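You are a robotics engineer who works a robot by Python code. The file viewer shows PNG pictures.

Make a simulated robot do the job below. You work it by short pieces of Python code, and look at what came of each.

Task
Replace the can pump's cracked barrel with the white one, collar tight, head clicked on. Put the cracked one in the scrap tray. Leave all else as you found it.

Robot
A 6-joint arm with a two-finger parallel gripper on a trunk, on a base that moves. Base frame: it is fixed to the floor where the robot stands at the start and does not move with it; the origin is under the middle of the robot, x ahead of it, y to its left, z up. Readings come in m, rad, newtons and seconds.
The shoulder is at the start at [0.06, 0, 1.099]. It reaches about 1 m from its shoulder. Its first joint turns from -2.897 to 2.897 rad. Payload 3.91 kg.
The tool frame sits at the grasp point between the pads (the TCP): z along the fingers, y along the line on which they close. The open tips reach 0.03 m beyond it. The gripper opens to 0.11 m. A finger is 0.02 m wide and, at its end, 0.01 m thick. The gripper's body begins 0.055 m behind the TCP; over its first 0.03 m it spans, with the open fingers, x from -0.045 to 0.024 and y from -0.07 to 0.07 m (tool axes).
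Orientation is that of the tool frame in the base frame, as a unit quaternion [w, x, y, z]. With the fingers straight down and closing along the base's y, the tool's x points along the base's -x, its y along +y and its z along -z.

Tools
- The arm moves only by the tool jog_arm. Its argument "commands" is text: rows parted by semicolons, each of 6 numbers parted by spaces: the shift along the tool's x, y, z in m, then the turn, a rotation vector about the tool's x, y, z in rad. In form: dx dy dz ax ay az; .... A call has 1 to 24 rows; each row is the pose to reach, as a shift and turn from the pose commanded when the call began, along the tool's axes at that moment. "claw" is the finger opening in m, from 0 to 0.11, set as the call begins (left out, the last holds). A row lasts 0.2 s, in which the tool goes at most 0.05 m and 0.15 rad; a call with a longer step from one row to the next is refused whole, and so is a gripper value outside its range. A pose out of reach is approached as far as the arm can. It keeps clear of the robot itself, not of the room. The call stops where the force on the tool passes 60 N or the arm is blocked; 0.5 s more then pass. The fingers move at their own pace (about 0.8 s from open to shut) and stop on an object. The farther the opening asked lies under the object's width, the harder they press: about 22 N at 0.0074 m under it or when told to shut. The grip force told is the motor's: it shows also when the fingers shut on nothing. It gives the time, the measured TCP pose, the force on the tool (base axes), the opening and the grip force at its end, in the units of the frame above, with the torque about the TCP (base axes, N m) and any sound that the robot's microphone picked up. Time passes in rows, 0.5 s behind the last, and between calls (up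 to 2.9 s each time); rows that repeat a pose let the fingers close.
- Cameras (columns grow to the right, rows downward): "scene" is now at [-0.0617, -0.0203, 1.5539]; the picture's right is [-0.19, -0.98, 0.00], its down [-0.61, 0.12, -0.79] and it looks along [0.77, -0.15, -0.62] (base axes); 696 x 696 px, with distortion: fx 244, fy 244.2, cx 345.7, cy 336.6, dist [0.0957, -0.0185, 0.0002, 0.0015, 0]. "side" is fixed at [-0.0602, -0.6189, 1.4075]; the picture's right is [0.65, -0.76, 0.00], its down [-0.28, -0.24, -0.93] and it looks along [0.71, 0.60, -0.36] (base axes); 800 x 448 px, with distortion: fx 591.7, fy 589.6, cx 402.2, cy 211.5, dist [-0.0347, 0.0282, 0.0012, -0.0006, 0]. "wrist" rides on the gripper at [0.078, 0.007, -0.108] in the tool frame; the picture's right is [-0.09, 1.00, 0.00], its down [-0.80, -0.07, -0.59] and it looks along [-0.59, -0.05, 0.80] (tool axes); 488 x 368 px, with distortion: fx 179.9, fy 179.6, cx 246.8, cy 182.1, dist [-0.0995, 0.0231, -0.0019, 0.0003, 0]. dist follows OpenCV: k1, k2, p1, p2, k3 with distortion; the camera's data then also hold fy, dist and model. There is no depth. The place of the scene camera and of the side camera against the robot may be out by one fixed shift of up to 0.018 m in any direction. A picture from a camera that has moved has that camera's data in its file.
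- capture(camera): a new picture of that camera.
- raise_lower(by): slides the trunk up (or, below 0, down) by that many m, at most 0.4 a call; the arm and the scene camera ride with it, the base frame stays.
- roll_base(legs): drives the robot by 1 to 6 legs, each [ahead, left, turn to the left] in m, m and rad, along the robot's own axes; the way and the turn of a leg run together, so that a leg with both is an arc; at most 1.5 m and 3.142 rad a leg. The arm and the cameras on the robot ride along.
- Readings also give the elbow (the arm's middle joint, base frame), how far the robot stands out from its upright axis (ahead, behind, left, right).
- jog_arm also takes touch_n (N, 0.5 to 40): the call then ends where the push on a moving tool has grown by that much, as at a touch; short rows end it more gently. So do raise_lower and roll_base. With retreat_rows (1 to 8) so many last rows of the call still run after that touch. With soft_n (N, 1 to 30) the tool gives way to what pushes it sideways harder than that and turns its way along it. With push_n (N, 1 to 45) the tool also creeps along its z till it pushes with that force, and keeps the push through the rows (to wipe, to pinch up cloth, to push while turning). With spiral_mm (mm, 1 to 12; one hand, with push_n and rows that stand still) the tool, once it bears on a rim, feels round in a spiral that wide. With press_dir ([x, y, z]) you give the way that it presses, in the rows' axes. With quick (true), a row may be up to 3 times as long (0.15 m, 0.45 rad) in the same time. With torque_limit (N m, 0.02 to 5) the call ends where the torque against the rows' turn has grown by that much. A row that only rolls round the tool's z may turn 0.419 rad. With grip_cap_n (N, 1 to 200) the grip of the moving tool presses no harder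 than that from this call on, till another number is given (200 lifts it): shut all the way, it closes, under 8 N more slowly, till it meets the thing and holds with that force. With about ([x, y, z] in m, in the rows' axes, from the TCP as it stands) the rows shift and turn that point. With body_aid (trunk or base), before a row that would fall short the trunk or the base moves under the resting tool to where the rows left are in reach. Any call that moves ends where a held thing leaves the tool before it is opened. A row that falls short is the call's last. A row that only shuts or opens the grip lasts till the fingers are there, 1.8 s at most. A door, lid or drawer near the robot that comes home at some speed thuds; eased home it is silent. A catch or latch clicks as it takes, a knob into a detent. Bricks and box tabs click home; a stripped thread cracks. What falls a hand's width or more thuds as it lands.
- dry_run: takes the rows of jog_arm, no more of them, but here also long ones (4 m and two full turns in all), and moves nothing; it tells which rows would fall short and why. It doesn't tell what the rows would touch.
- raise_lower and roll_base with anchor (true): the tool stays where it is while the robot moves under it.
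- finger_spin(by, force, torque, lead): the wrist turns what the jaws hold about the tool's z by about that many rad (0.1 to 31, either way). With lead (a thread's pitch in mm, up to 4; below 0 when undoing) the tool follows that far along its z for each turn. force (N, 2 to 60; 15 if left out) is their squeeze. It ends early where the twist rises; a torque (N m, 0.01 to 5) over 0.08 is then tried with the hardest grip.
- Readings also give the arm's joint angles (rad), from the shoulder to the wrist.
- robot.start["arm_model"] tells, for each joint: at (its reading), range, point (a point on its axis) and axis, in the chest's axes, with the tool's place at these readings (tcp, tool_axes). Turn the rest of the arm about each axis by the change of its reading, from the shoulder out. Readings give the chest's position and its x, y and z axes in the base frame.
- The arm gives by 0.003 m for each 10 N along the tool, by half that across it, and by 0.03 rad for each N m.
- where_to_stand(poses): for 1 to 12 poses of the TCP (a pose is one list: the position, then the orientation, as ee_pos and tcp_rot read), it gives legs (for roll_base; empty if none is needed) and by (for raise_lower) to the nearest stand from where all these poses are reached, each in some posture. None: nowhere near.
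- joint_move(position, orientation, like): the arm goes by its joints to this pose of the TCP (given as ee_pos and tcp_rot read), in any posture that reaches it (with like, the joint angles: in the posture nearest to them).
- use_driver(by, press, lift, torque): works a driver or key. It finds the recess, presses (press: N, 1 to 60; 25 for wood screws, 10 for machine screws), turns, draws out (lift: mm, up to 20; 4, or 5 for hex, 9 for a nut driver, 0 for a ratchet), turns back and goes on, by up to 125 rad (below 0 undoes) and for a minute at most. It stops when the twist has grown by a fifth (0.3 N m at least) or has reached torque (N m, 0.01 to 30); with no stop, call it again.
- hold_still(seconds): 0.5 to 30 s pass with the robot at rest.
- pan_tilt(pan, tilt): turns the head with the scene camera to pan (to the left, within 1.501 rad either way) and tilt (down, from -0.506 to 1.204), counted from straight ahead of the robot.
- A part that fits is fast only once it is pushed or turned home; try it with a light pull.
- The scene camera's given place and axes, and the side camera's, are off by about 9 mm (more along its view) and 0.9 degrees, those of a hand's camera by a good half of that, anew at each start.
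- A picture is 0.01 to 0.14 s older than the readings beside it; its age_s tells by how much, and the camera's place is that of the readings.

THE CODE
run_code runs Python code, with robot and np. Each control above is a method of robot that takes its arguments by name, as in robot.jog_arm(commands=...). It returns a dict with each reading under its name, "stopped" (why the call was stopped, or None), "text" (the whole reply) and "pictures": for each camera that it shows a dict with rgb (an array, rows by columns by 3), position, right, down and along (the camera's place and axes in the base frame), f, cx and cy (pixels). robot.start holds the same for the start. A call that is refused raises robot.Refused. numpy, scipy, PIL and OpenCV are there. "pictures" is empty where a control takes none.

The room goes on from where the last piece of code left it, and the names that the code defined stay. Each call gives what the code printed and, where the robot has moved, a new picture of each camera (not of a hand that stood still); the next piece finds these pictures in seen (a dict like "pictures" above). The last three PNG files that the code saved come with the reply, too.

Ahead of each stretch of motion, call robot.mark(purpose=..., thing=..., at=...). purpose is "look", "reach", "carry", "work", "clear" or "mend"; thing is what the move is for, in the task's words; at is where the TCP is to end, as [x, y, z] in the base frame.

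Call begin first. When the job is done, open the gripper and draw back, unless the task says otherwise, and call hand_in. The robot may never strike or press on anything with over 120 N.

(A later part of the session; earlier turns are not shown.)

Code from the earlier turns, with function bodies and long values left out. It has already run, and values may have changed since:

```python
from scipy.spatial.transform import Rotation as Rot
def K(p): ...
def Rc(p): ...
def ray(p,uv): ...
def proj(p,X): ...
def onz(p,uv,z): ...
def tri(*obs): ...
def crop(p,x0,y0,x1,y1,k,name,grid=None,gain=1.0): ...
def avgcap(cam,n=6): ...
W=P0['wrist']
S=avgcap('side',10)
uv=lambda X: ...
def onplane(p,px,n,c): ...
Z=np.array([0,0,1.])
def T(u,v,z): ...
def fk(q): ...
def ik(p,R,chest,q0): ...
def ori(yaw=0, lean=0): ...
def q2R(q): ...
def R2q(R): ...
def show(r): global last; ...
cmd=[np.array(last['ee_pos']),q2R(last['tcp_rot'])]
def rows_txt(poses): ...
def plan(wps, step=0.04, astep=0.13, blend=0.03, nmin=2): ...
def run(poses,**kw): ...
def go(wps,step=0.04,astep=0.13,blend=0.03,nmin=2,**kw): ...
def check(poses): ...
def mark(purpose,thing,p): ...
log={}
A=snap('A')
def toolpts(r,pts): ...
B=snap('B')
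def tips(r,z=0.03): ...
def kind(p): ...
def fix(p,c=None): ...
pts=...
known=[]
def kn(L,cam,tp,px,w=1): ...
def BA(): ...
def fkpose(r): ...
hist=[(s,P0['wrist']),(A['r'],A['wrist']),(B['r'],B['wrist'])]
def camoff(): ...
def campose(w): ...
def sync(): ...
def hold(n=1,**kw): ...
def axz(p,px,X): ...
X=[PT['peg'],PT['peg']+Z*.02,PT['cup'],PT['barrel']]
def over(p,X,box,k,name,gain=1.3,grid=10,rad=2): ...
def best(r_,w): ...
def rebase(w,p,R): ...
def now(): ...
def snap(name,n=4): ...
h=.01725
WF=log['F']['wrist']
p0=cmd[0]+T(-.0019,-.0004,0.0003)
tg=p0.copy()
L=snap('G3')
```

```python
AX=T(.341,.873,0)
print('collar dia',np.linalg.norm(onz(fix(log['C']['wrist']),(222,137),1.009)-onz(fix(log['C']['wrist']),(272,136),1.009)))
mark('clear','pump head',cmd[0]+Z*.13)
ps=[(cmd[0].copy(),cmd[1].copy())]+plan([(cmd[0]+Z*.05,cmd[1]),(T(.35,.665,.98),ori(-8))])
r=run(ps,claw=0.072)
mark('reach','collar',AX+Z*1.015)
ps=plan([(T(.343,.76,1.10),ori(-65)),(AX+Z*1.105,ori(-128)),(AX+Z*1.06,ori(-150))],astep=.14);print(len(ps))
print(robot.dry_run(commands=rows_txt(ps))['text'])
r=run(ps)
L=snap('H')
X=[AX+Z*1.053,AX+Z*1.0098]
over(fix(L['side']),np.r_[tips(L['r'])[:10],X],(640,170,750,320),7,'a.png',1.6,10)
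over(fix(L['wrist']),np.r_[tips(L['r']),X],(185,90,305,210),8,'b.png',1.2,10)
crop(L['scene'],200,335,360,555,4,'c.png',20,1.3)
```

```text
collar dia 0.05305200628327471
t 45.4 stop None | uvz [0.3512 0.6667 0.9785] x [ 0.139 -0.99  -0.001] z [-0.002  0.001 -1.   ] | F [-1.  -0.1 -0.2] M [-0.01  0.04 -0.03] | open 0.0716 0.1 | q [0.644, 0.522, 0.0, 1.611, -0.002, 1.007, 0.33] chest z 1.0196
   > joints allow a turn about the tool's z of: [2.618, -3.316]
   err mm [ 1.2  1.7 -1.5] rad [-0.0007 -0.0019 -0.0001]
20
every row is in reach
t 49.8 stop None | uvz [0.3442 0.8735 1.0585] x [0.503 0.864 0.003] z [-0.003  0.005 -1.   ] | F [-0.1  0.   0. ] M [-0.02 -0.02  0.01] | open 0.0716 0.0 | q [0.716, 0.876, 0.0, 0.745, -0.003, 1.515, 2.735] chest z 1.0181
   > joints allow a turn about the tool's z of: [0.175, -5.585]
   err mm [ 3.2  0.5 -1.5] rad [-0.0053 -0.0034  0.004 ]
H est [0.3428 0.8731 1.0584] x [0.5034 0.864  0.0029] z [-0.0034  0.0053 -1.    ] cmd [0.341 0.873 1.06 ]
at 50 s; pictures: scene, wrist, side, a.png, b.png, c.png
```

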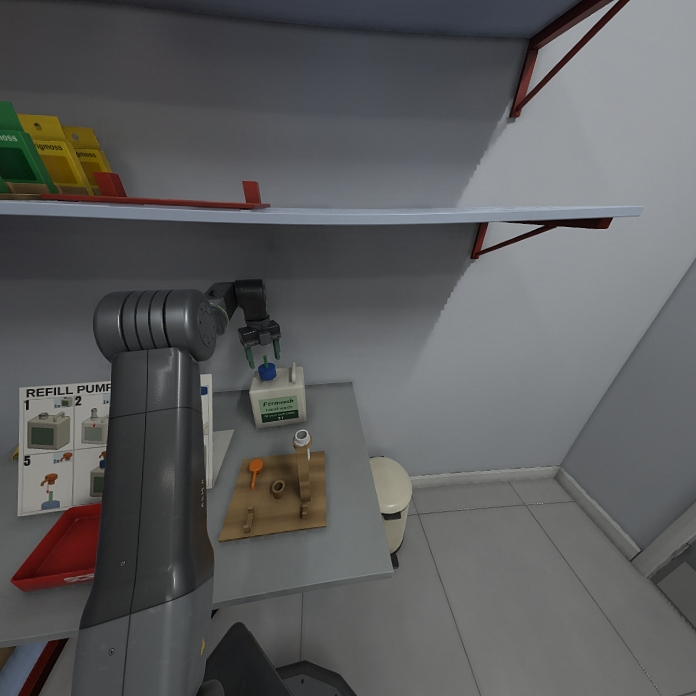

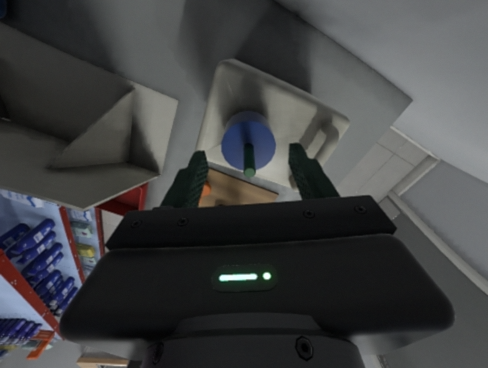

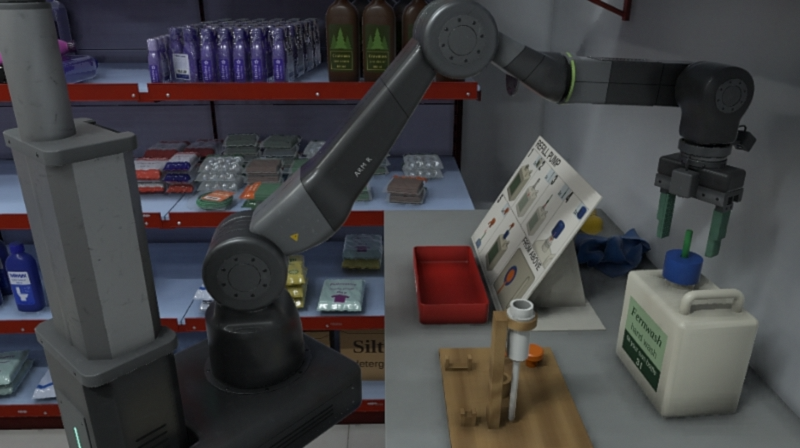

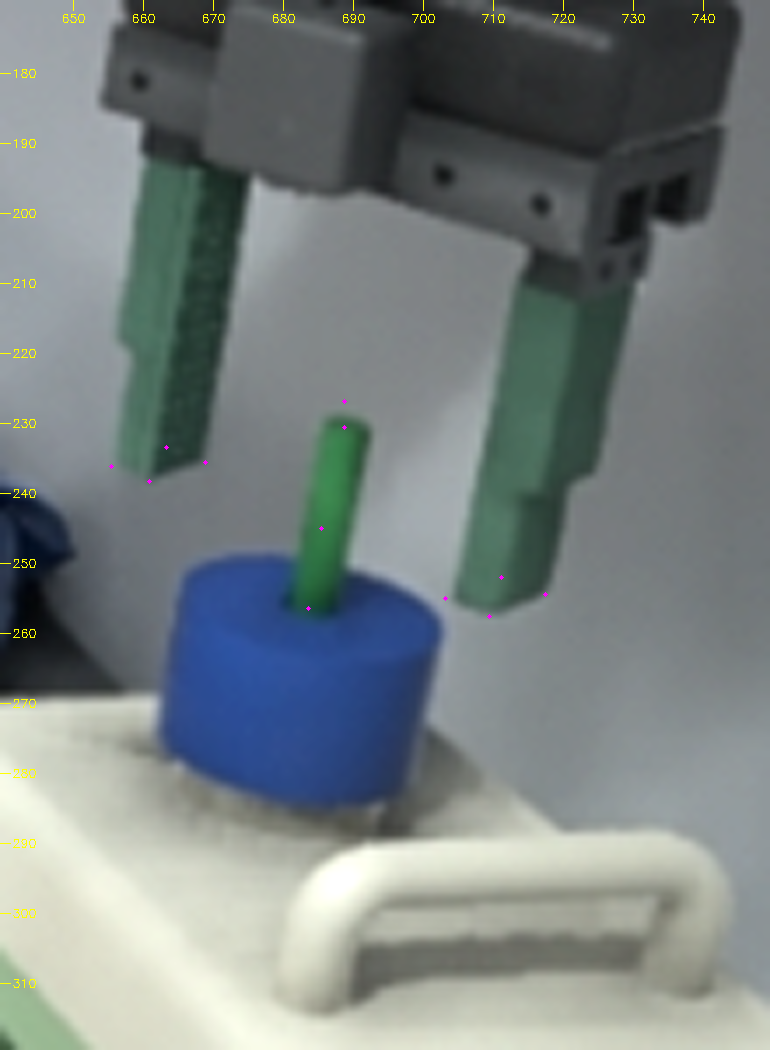

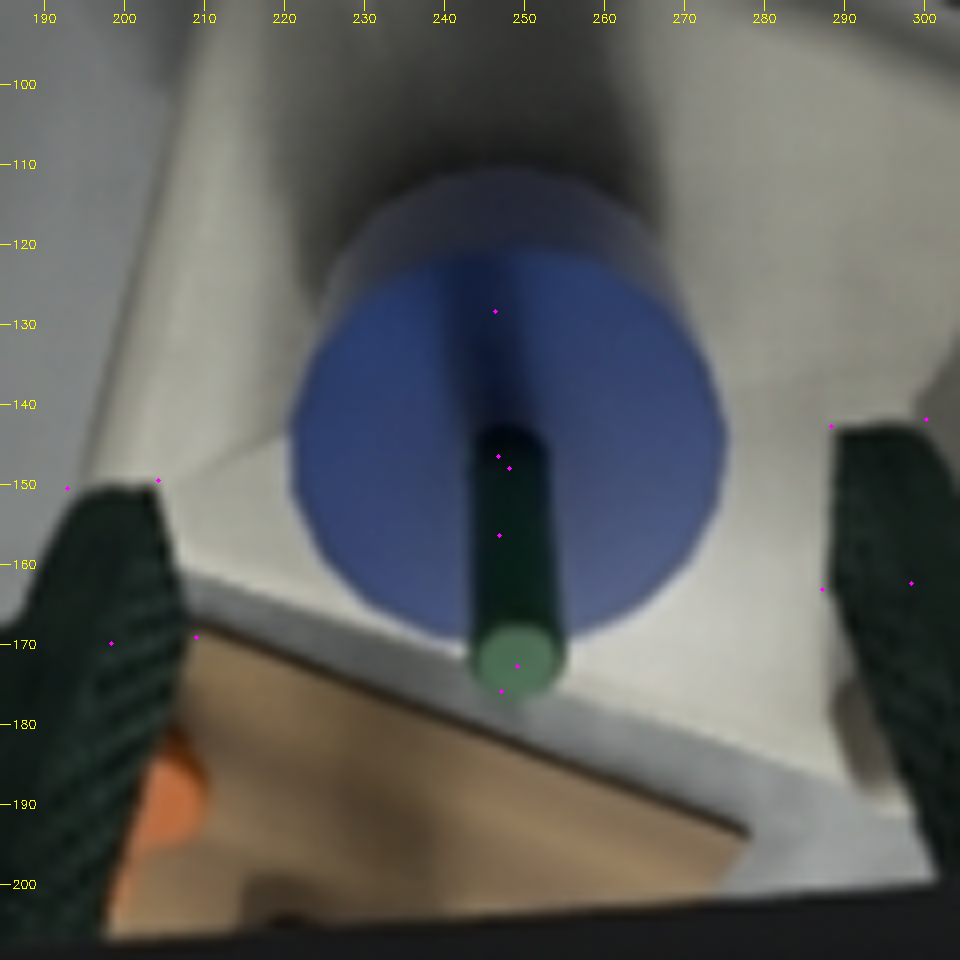

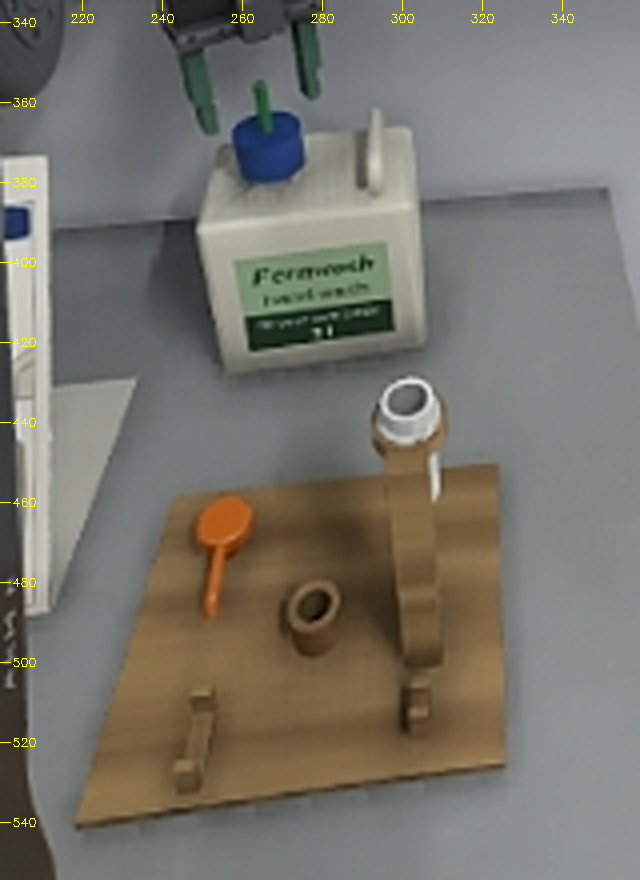

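```python
AX=T(.3412,.8736,0)
def syncp(f=1.0): cmd[0]=cmd[0]+f*(now()[0]-cmd[0])
syncp()
r=go([(AX+Z*1.014,ori(-150))],step=.015)
mark('work','collar',AX+Z*1.014)
r=hold(1,claw=0.0)
L=snap('collargrip')
r=run([(AX+Z*1.014,ori(-150+a)) for a in (2,5,9,13,17,20)])
L=snap('I')
crop(L['side'],600,170,780,430,4,'a.png',20,1.5)
crop(L['wrist'],185,90,305,210,8,'b.png',10,1.4)
d=np.abs(L['side']['rgb'].astype(int)-S['rgb']).astype(np.uint8);crop(d,600,170,780,430,4,'c.png',20,3)
```

```text
t 52.0 stop None | uvz [0.3395 0.8726 1.0156] x [0.503 0.864 0.003] z [-0.003  0.005 -1.   ] | F [-0.4 -0.3  0.4] M [-0.01  0.01 -0.01] | open 0.0716 0.0 | q [0.723, 0.902, 0.0, 0.822, -0.003, 1.412, 2.728] chest z 1.0181
   > joints allow a turn about the tool's z of: [0.175, -5.585]
   err mm [-1.7 -1.   1.6] rad [-0.0053 -0.0034  0.004 ]
t 53.3 stop None | uvz [0.341  0.8733 1.0155] x [0.503 0.864 0.002] z [ 0.001  0.002 -1.   ] | F [ 3.1 -0.8  1.3] M [ 0.15  0.03 -0.02] | open 0.0534 22.1 | q [0.723, 0.904, 0.0, 0.817, 0.002, 1.417, 2.726] chest z 1.0181
   > mean force: [0.81, 1.64, 0.01]
   > joints allow a turn about the tool's z of: [0.175, -5.585]
   err mm [-0.2 -0.3  1.5] rad [-0.0016  0.0013  0.004 ]
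collargrip est [0.3399 0.873  1.0144] x [0.5034 0.864  0.002 ] z [ 0.0013  0.0016 -1.    ] cmd [0.3412 0.8736 1.014 ]
t 55.0 stop None | uvz [0.3408 0.8736 1.0157] x [0.767 0.641 0.   ] z [ 0.001 -0.002 -1.   ] | F [ 3.3 -4.8  0.3] M [-0.31 -0.05 -0.1 ] | open 0.0534 22.0 | q [0.723, 0.909, 0.0, 0.81, 0.0, 1.422, 2.381] chest z 1.0193
   > joints allow a turn about the tool's z of: [0.524, -5.236]
   err mm [-0.4  0.   1.7] rad [0.0015 0.0013 0.0021]
I est [0.3396 0.8737 1.0148] x [0.7674 0.6411 0.    ] z [ 0.0013 -0.0015 -1.    ] cmd [0.3412 0.8736 1.014 ]
at 55 s; pictures: scene, wrist, side, a.png, b.png, c.png
```

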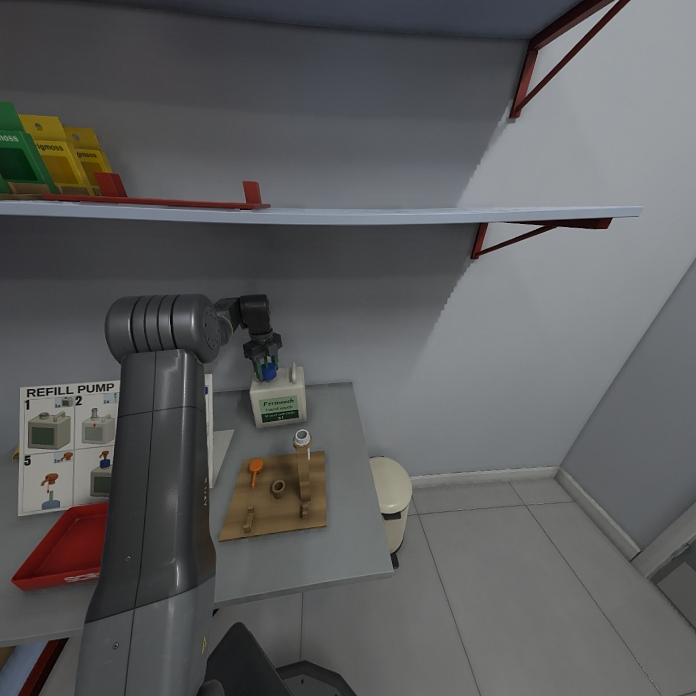

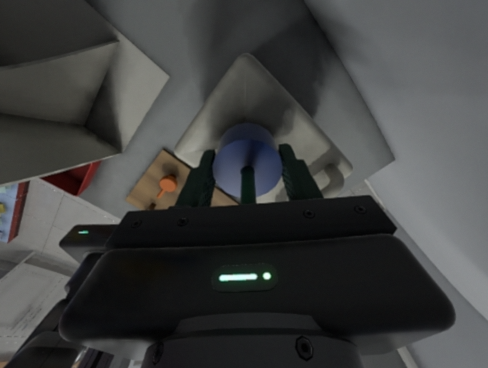

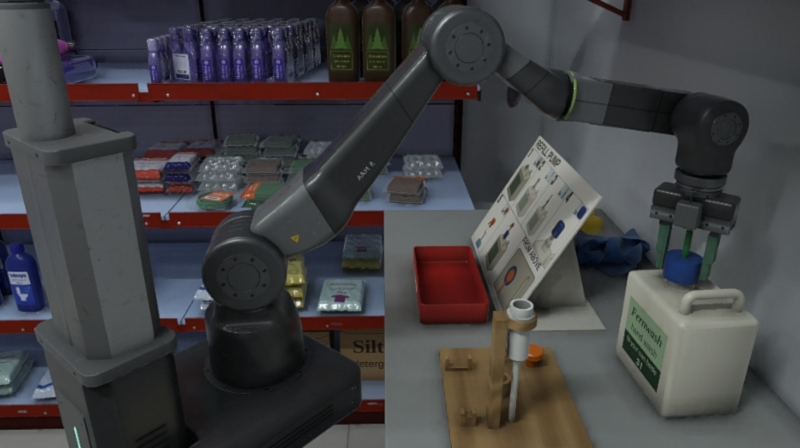

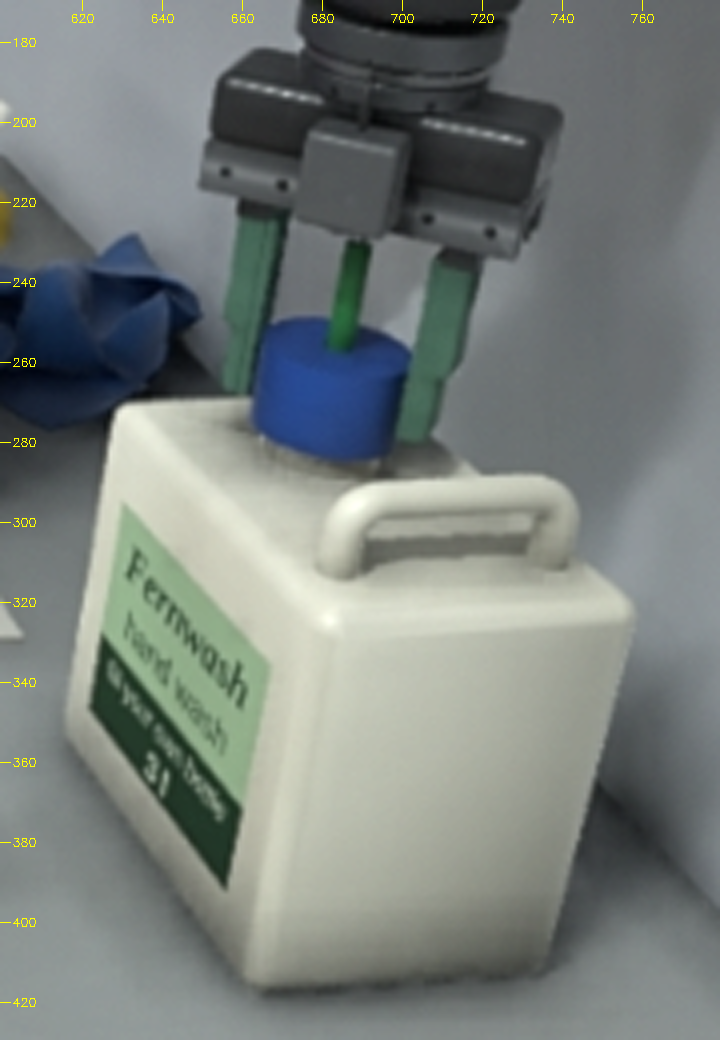

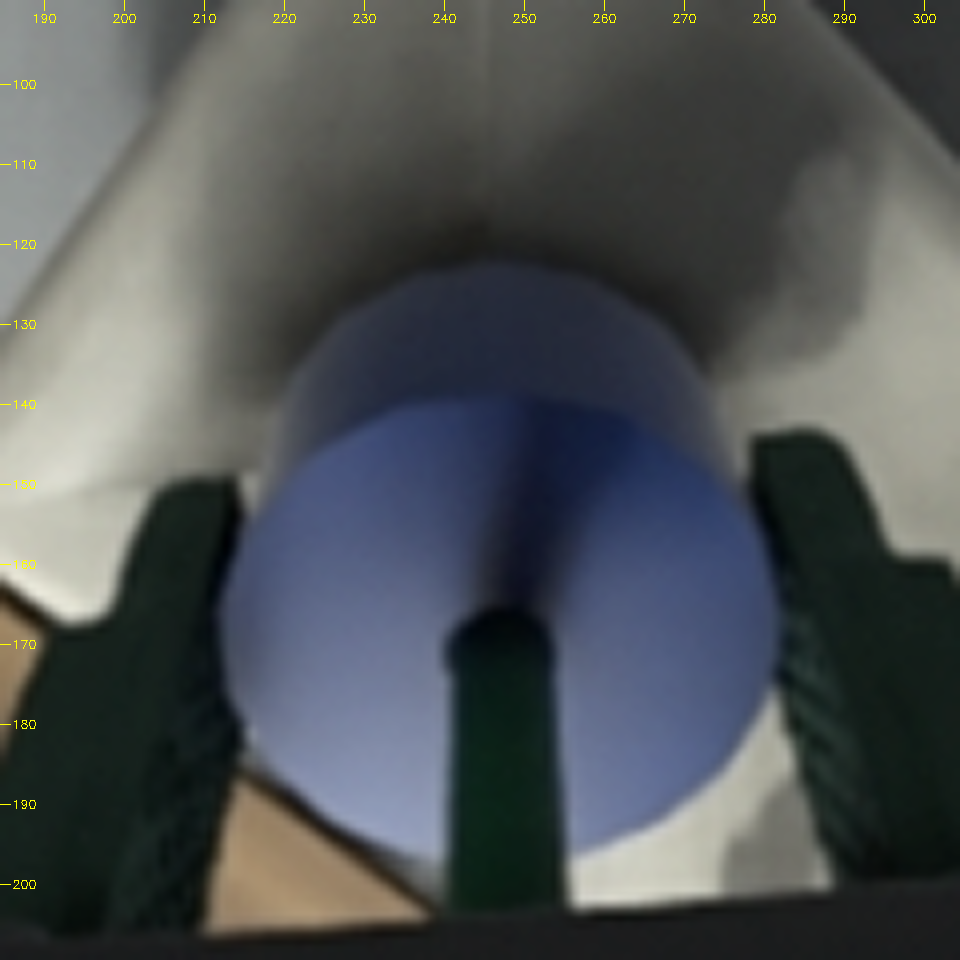

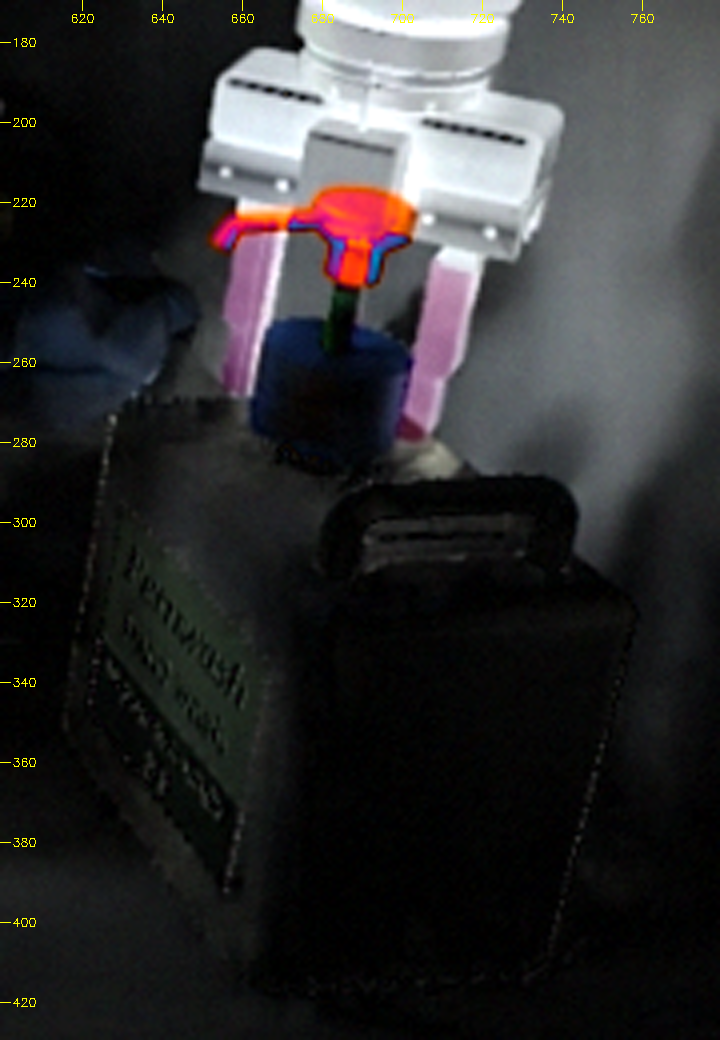

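```python
def roll(deg,shift,astep=0.3,**kw):
    # deg>0: counter-clockwise seen from above
    tot=np.radians(abs(deg))/astep;n=2
    while True:
        w=np.array([min(1,(i+.8)/2.2,(n-i-.3)/2.2) for i in range(n)])
        if tot/w.sum()<=1: break
        n+=1
    f=np.cumsum(w)/w.sum();d=cmd[1].T@np.array(shift);a=-np.radians(deg)
    pre=kw.pop('pre',0)
    txt='; '.join(['0 0 0 0 0 0']*pre+['%.5f %.5f %.5f 0 0 %.5f'%(*(d*x),a*x) for x in f])
    r=robot.jog_arm(commands=txt,**kw);show(r)
    if r['stopped'] or 'push_n' in kw or 'soft_n' in kw: sync()
    else: cmd[0]=cmd[0]+np.array(shift);cmd[1]=cmd[1]@Rot.from_rotvec([0,0,a]).as_matrix()
    x=uv(q2R(r['tcp_rot'])[:,0]);print('   yaw',np.degrees(np.arctan2(-x[0],-x[1])).round(1),'cmd',uv(cmd[0]))
    return r
r=roll(130,T(.0005,-.0007,.0012))
L=snap('J')
crop(L['side'],600,170,780,430,4,'a.png',20,1.5)
crop(L['wrist'],185,90,305,210,8,'b.png',10,1.4)
```

```text
t 57.3 stop None | uvz [0.3408 0.8747 1.0165] x [-0.003 -1.    -0.001] z [-0.002  0.001 -1.   ] | F [ 2.1  5.5 -0.4] M [-0.05  0.06 -0.07] | open 0.0534 21.6 | q [0.721, 0.902, 0.0, 0.813, 0.0, 1.421, 0.112] chest z 1.0191
   > joints allow a turn about the tool's z of: [2.793, -2.967]
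   yaw 0.1 cmd [0.3417 0.8729 1.0152]
J est [0.3415 0.8746 1.0163] x [-0.0026 -1.     -0.0008] z [-0.0018  0.0008 -1.    ] cmd [0.3417 0.8729 1.0152]
at 57 s; pictures: scene, wrist, side, a.png, b.png
```

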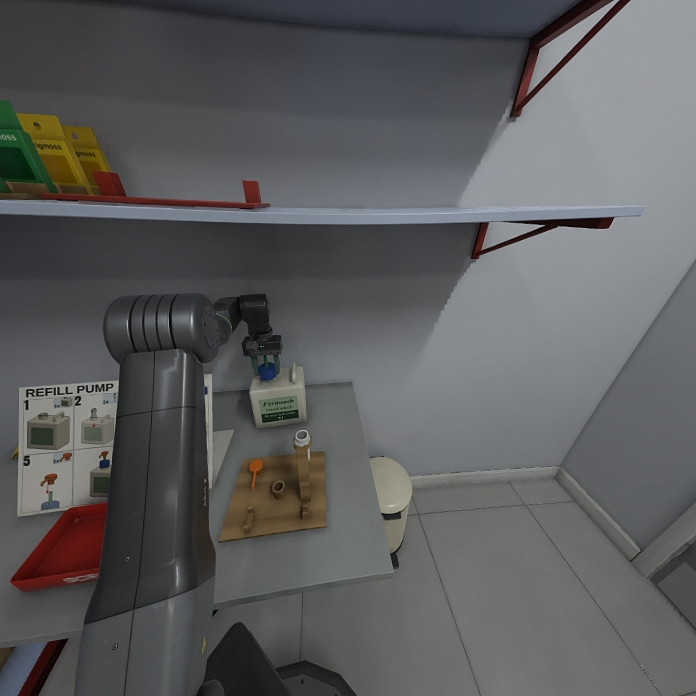

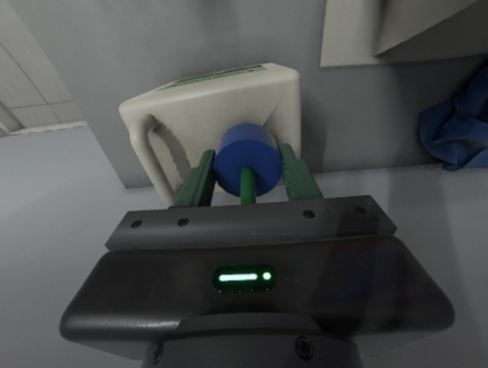

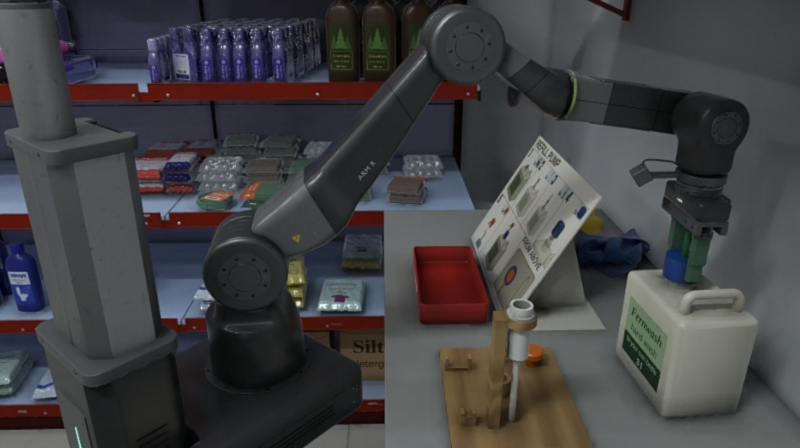

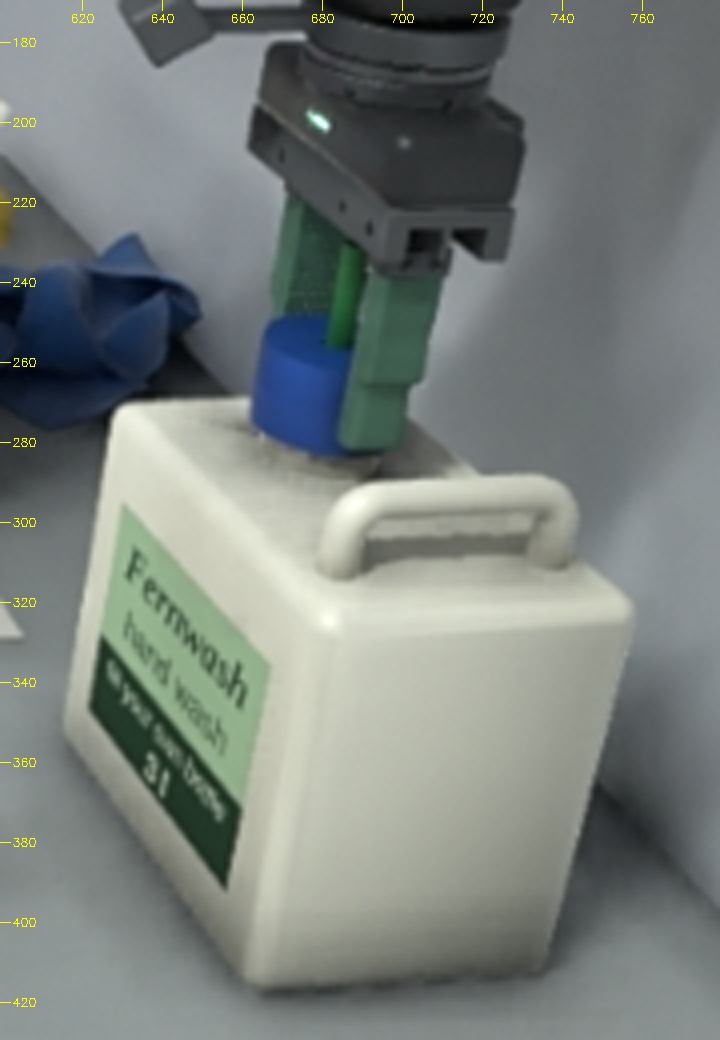

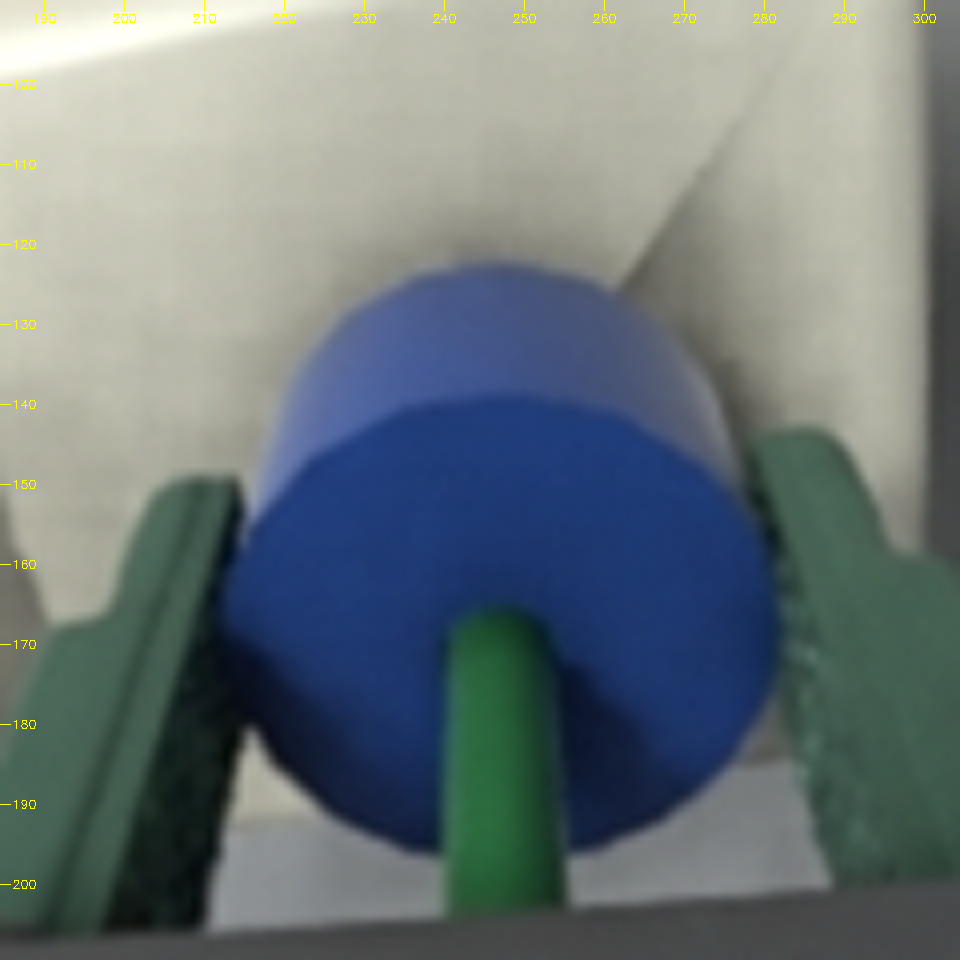

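```python
r=roll(160,T(-.0003,.0003,.0027))
L=snap('K')
crop(L['side'],600,170,780,430,4,'a.png',20,1.5)
```

```text
t 60.0 stop None | uvz [0.3408 0.872  1.0156] x [-0.336  0.942  0.   ] z [ 0.  0. -1.] | F [ 3.  -2.8 -3.6] M [ 0.16  0.05 -0.04] | open 0.0534 21.9 | q [0.721, 0.902, 0.0, 0.813, 0.002, 1.424, -2.683] chest z 1.0188
   > joints allow a turn about the tool's z of: [5.585, -0.175]
   yaw 160.4 cmd [0.3414 0.8732 1.0179]
K est [0.3407 0.8722 1.0168] x [-0.3359  0.9419  0.    ] z [ 0.  0. -1.] cmd [0.3414 0.8732 1.0179]
at 60 s; pictures: scene, wrist, side, a.png
```

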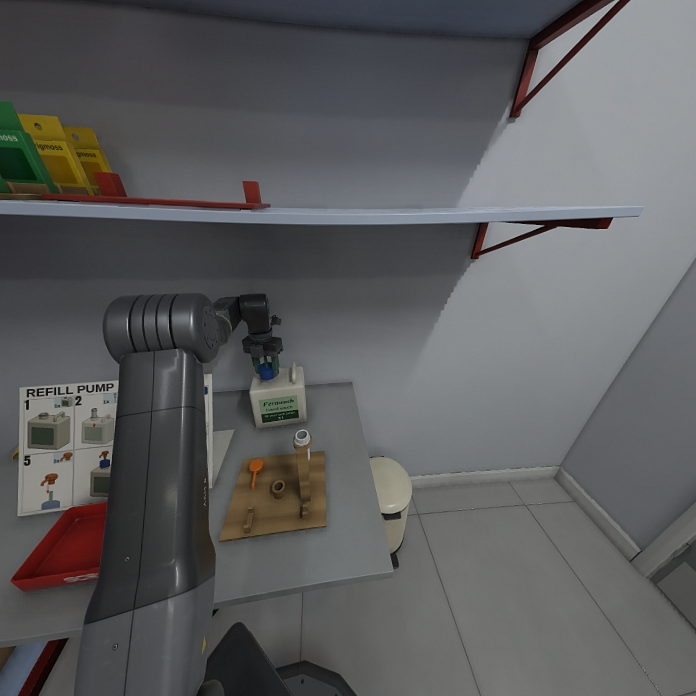

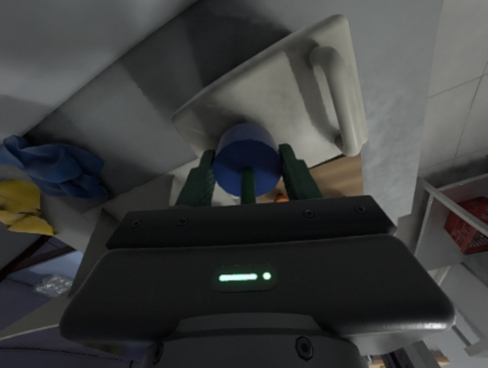

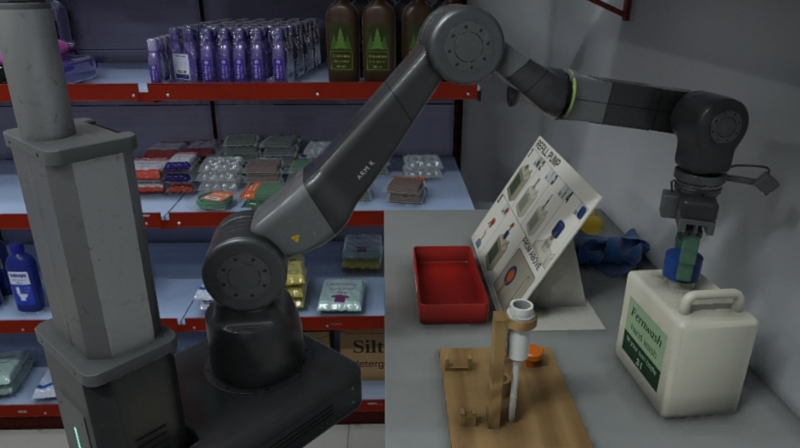

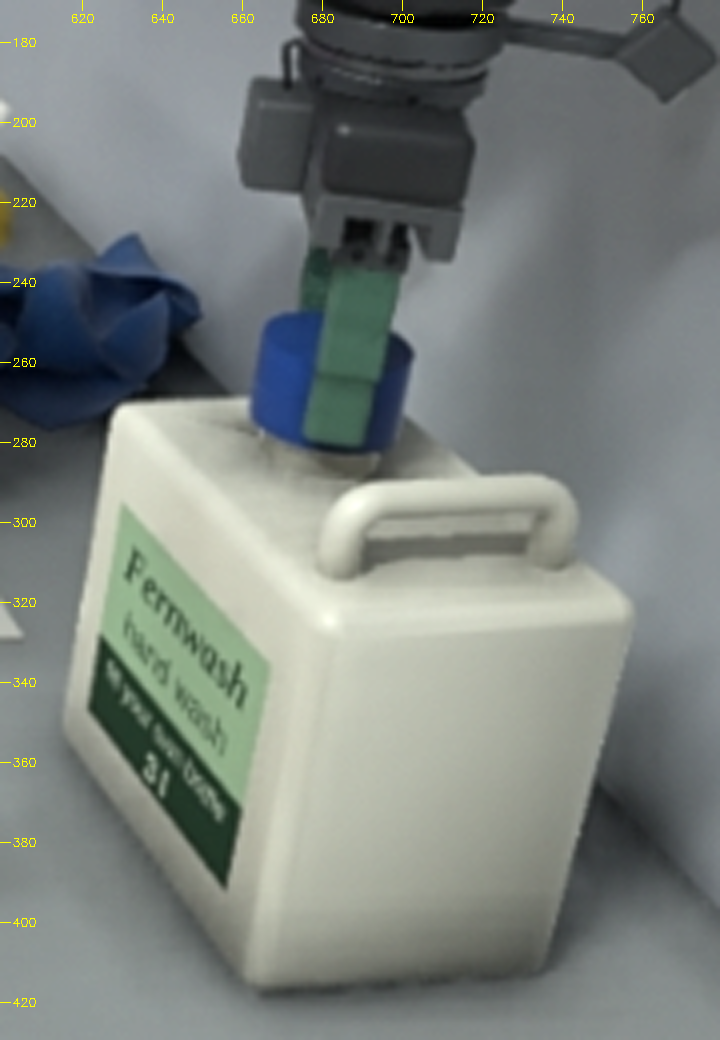

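```python
r=roll(-310,T(.0003,0,-.0012),astep=.4,claw=0.066,pre=1)
r=roll(150,T(0,0,.0026),claw=0.0,pre=1)
L=snap('K2')
crop(L['side'],600,170,780,430,4,'a.png',20,1.5)
crop(L['wrist'],185,90,305,210,8,'b.png',10,1.4)
```

```text
t 64.8 stop None | uvz [0.3411 0.8731 1.0173] x [ 0.498  0.867 -0.001] z [-0.007  0.003 -1.   ] | F [-0.2 -0.5 -0.2] M [0.02 0.01 0.03] | open 0.0665 0.0 | q [0.719, 0.901, 0.0, 0.817, -0.005, 1.419, 2.738] chest z 1.0188
   > joints allow a turn about the tool's z of: [0.175, -5.585]
   yaw -150.1 cmd [0.3417 0.8732 1.0167]
t 67.8 stop None | uvz [0.3412 0.8726 1.0186] x [-0.003 -1.    -0.001] z [ 0.003  0.001 -1.   ] | F [ 0.2 -1.1 -1.2] M [ 0.15 -0.   -0.04] | open 0.0519 22.2 | q [0.721, 0.901, 0.0, 0.813, 0.003, 1.424, 0.113] chest z 1.0188
   > joints allow a turn about the tool's z of: [2.793, -2.967]
   yaw 0.1 cmd [0.3417 0.8732 1.0193]
K2 est [0.3412 0.8726 1.0184] x [-0.0026 -1.     -0.001 ] z [ 0.0026  0.001  -1.    ] cmd [0.3417 0.8732 1.0193]
at 68 s; pictures: scene, wrist, side, a.png, b.png
```

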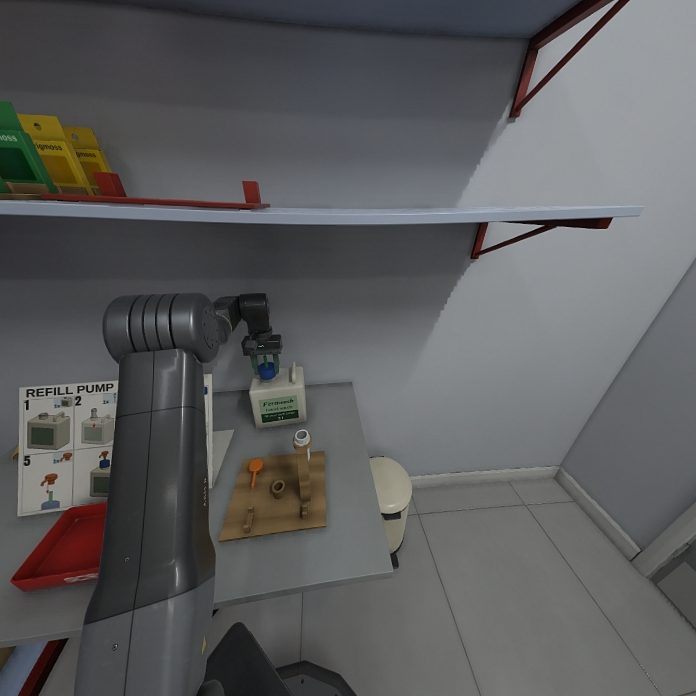

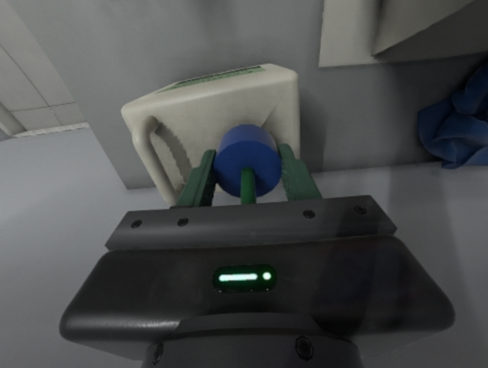

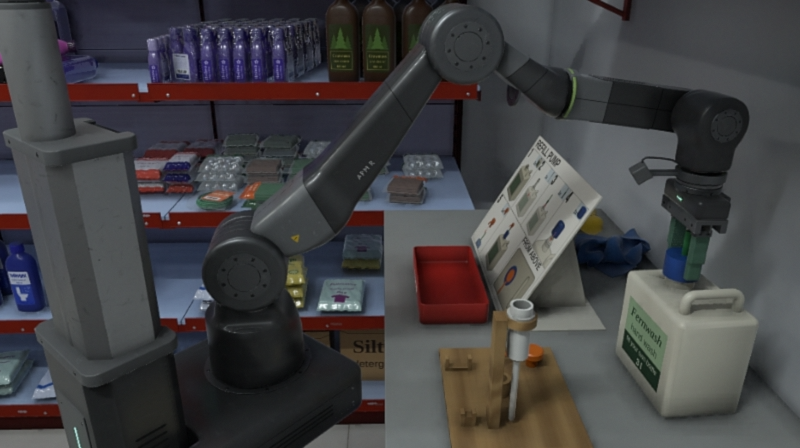

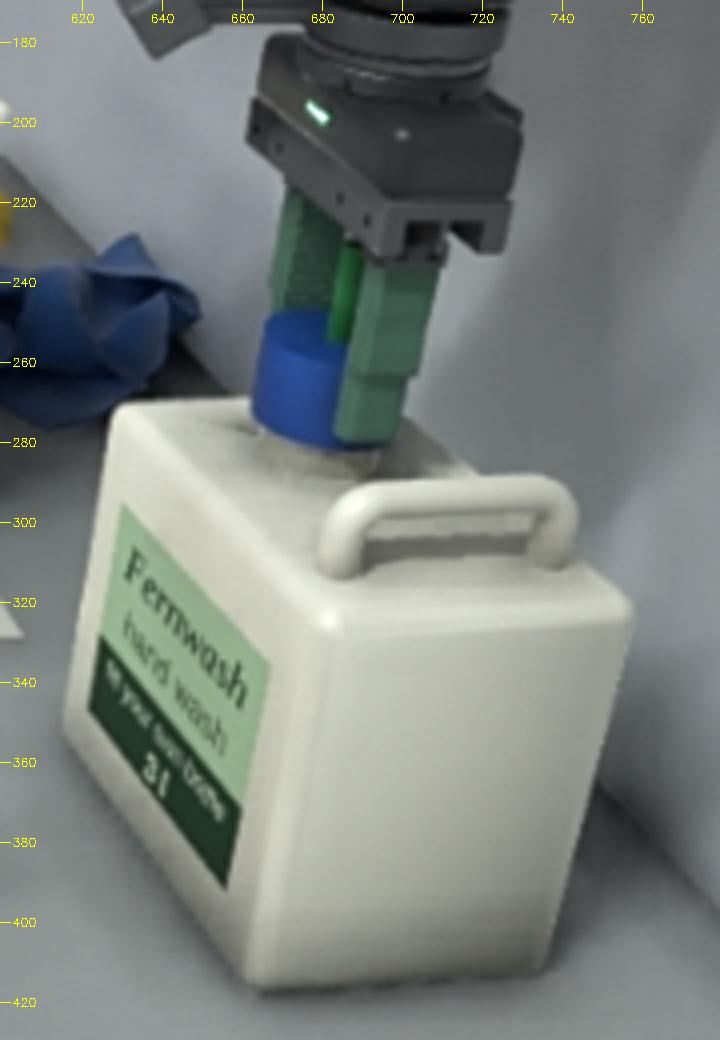

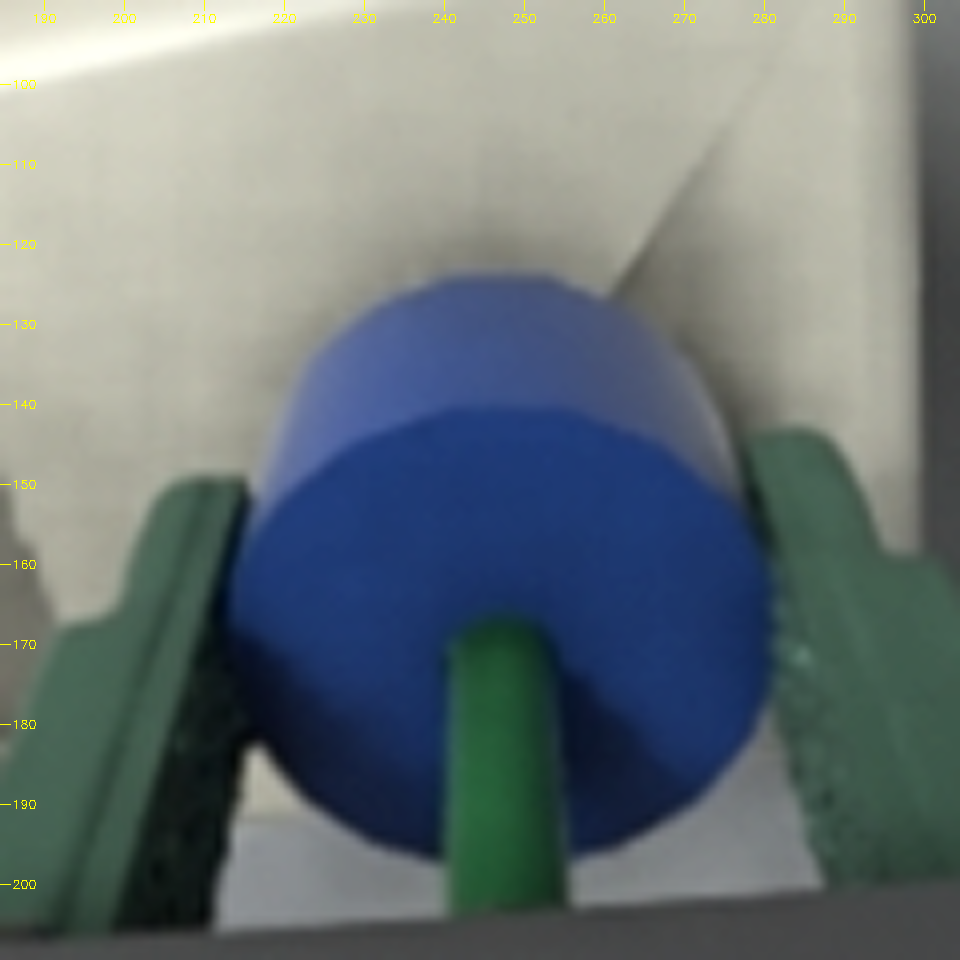

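```python
r=roll(160,T(0,0,.0024))
L=snap('K3')
crop(L['side'],600,170,780,430,4,'a.png',20,1.5)
```

```text
t 70.5 stop None | uvz [0.3415 0.8728 1.0205] x [-0.343  0.939  0.001] z [-0.004 -0.001 -1.   ] | F [-1.2  1.1 -9.1] M [-0.09 -0.   -0.05] | open 0.0517 22.0 | q [0.719, 0.899, 0.0, 0.81, -0.003, 1.429, -2.674] chest z 1.02
   > joints allow a turn about the tool's z of: [5.585, -0.175]
   yaw 160.0 cmd [0.3417 0.8732 1.0217]
K3 est [0.3406 0.8728 1.0204] x [-0.3426  0.9395  0.0006] z [-0.0044 -0.001  -1.    ] cmd [0.3417 0.8732 1.0217]
at 70 s; pictures: scene, wrist, side, a.png
```

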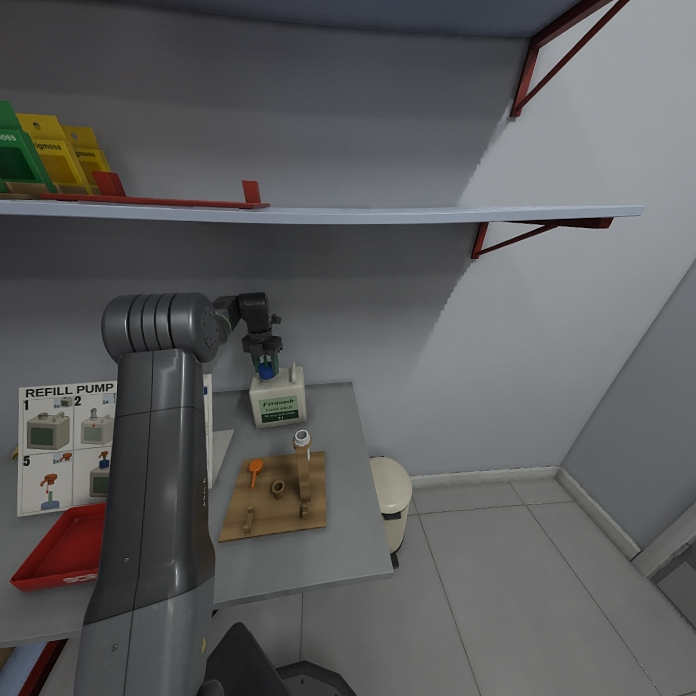

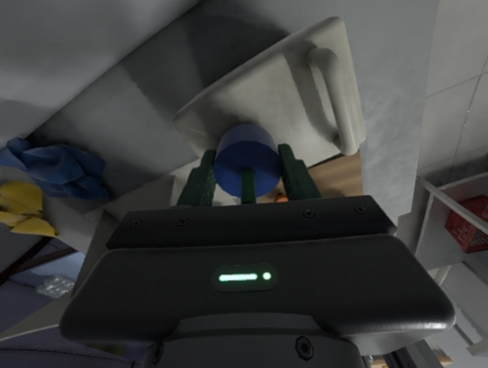

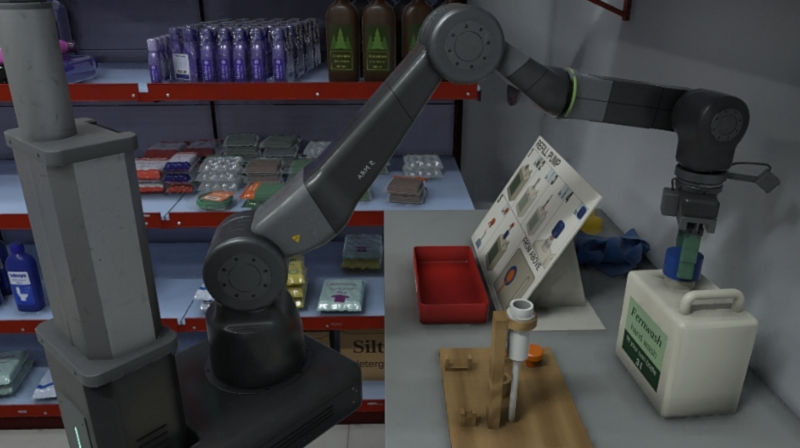

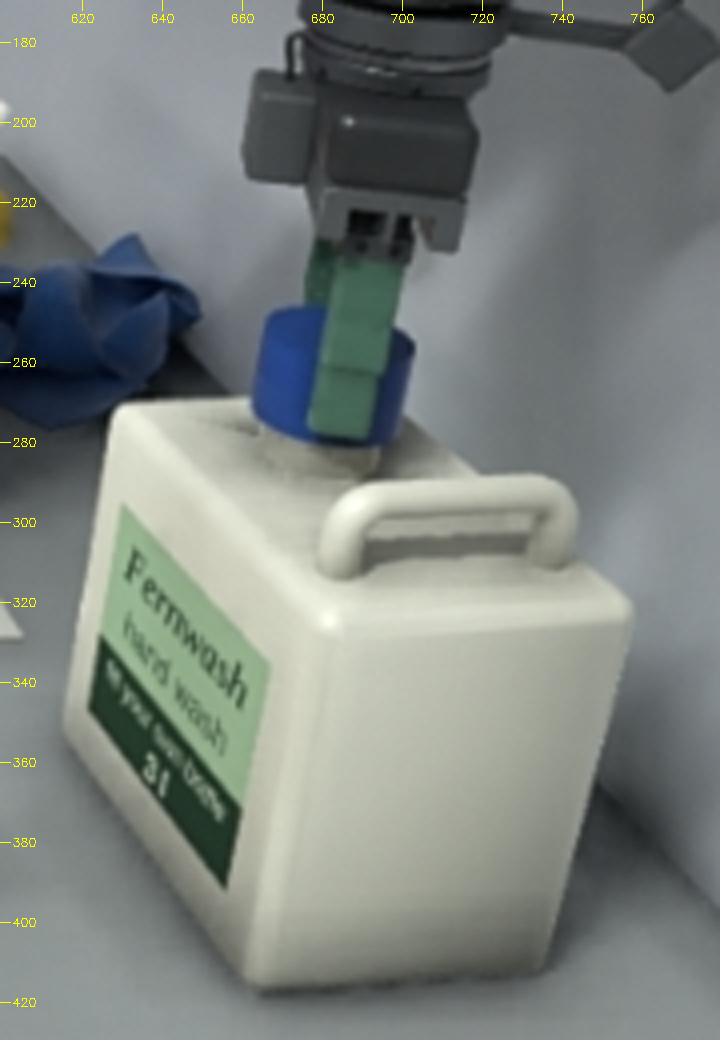

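```python
r=roll(-310,T(0,0,-.0024),astep=.4,claw=0.066,pre=1)
r=roll(150,T(0,0,.003),claw=0.0,pre=1)
L=snap('K4')
crop(L['side'],600,170,780,430,4,'a.png',20,1.5)
crop(L['wrist'],185,90,305,210,8,'b.png',10,1.4)
```

```text
t 75.3 stop None | uvz [0.3416 0.873  1.0208] x [0.498 0.867 0.   ] z [-0.002  0.001 -1.   ] | F [0.9 0.3 0.4] M [-0.01  0.01 -0.04] | open 0.0658 0.1 | q [0.719, 0.902, 0.0, 0.805, -0.002, 1.433, 2.735] chest z 1.0184
   > joints allow a turn about the tool's z of: [0.175, -5.585]
   yaw -150.1 cmd [0.3417 0.8732 1.0193]
t 78.5 stop None | uvz [0.3417 0.8731 1.0207] x [-0.001 -1.     0.   ] z [ 0.  0. -1.] | F [ 2.7 -1.8 -2.4] M [-0.04 -0.04 -0.03] | open 0.0536 21.8 | q [0.721, 0.901, 0.0, 0.805, 0.002, 1.436, 0.113] chest z 1.0184
   > joints allow a turn about the tool's z of: [2.793, -2.967]
   yaw 0.0 cmd [0.3417 0.8732 1.0223]
K4 est [0.3411 0.8735 1.0209] x [-0.0008 -1.      0.    ] z [ 0.  0. -1.] cmd [0.3417 0.8732 1.0223]
at 79 s; pictures: scene, wrist, side, a.png, b.png
```

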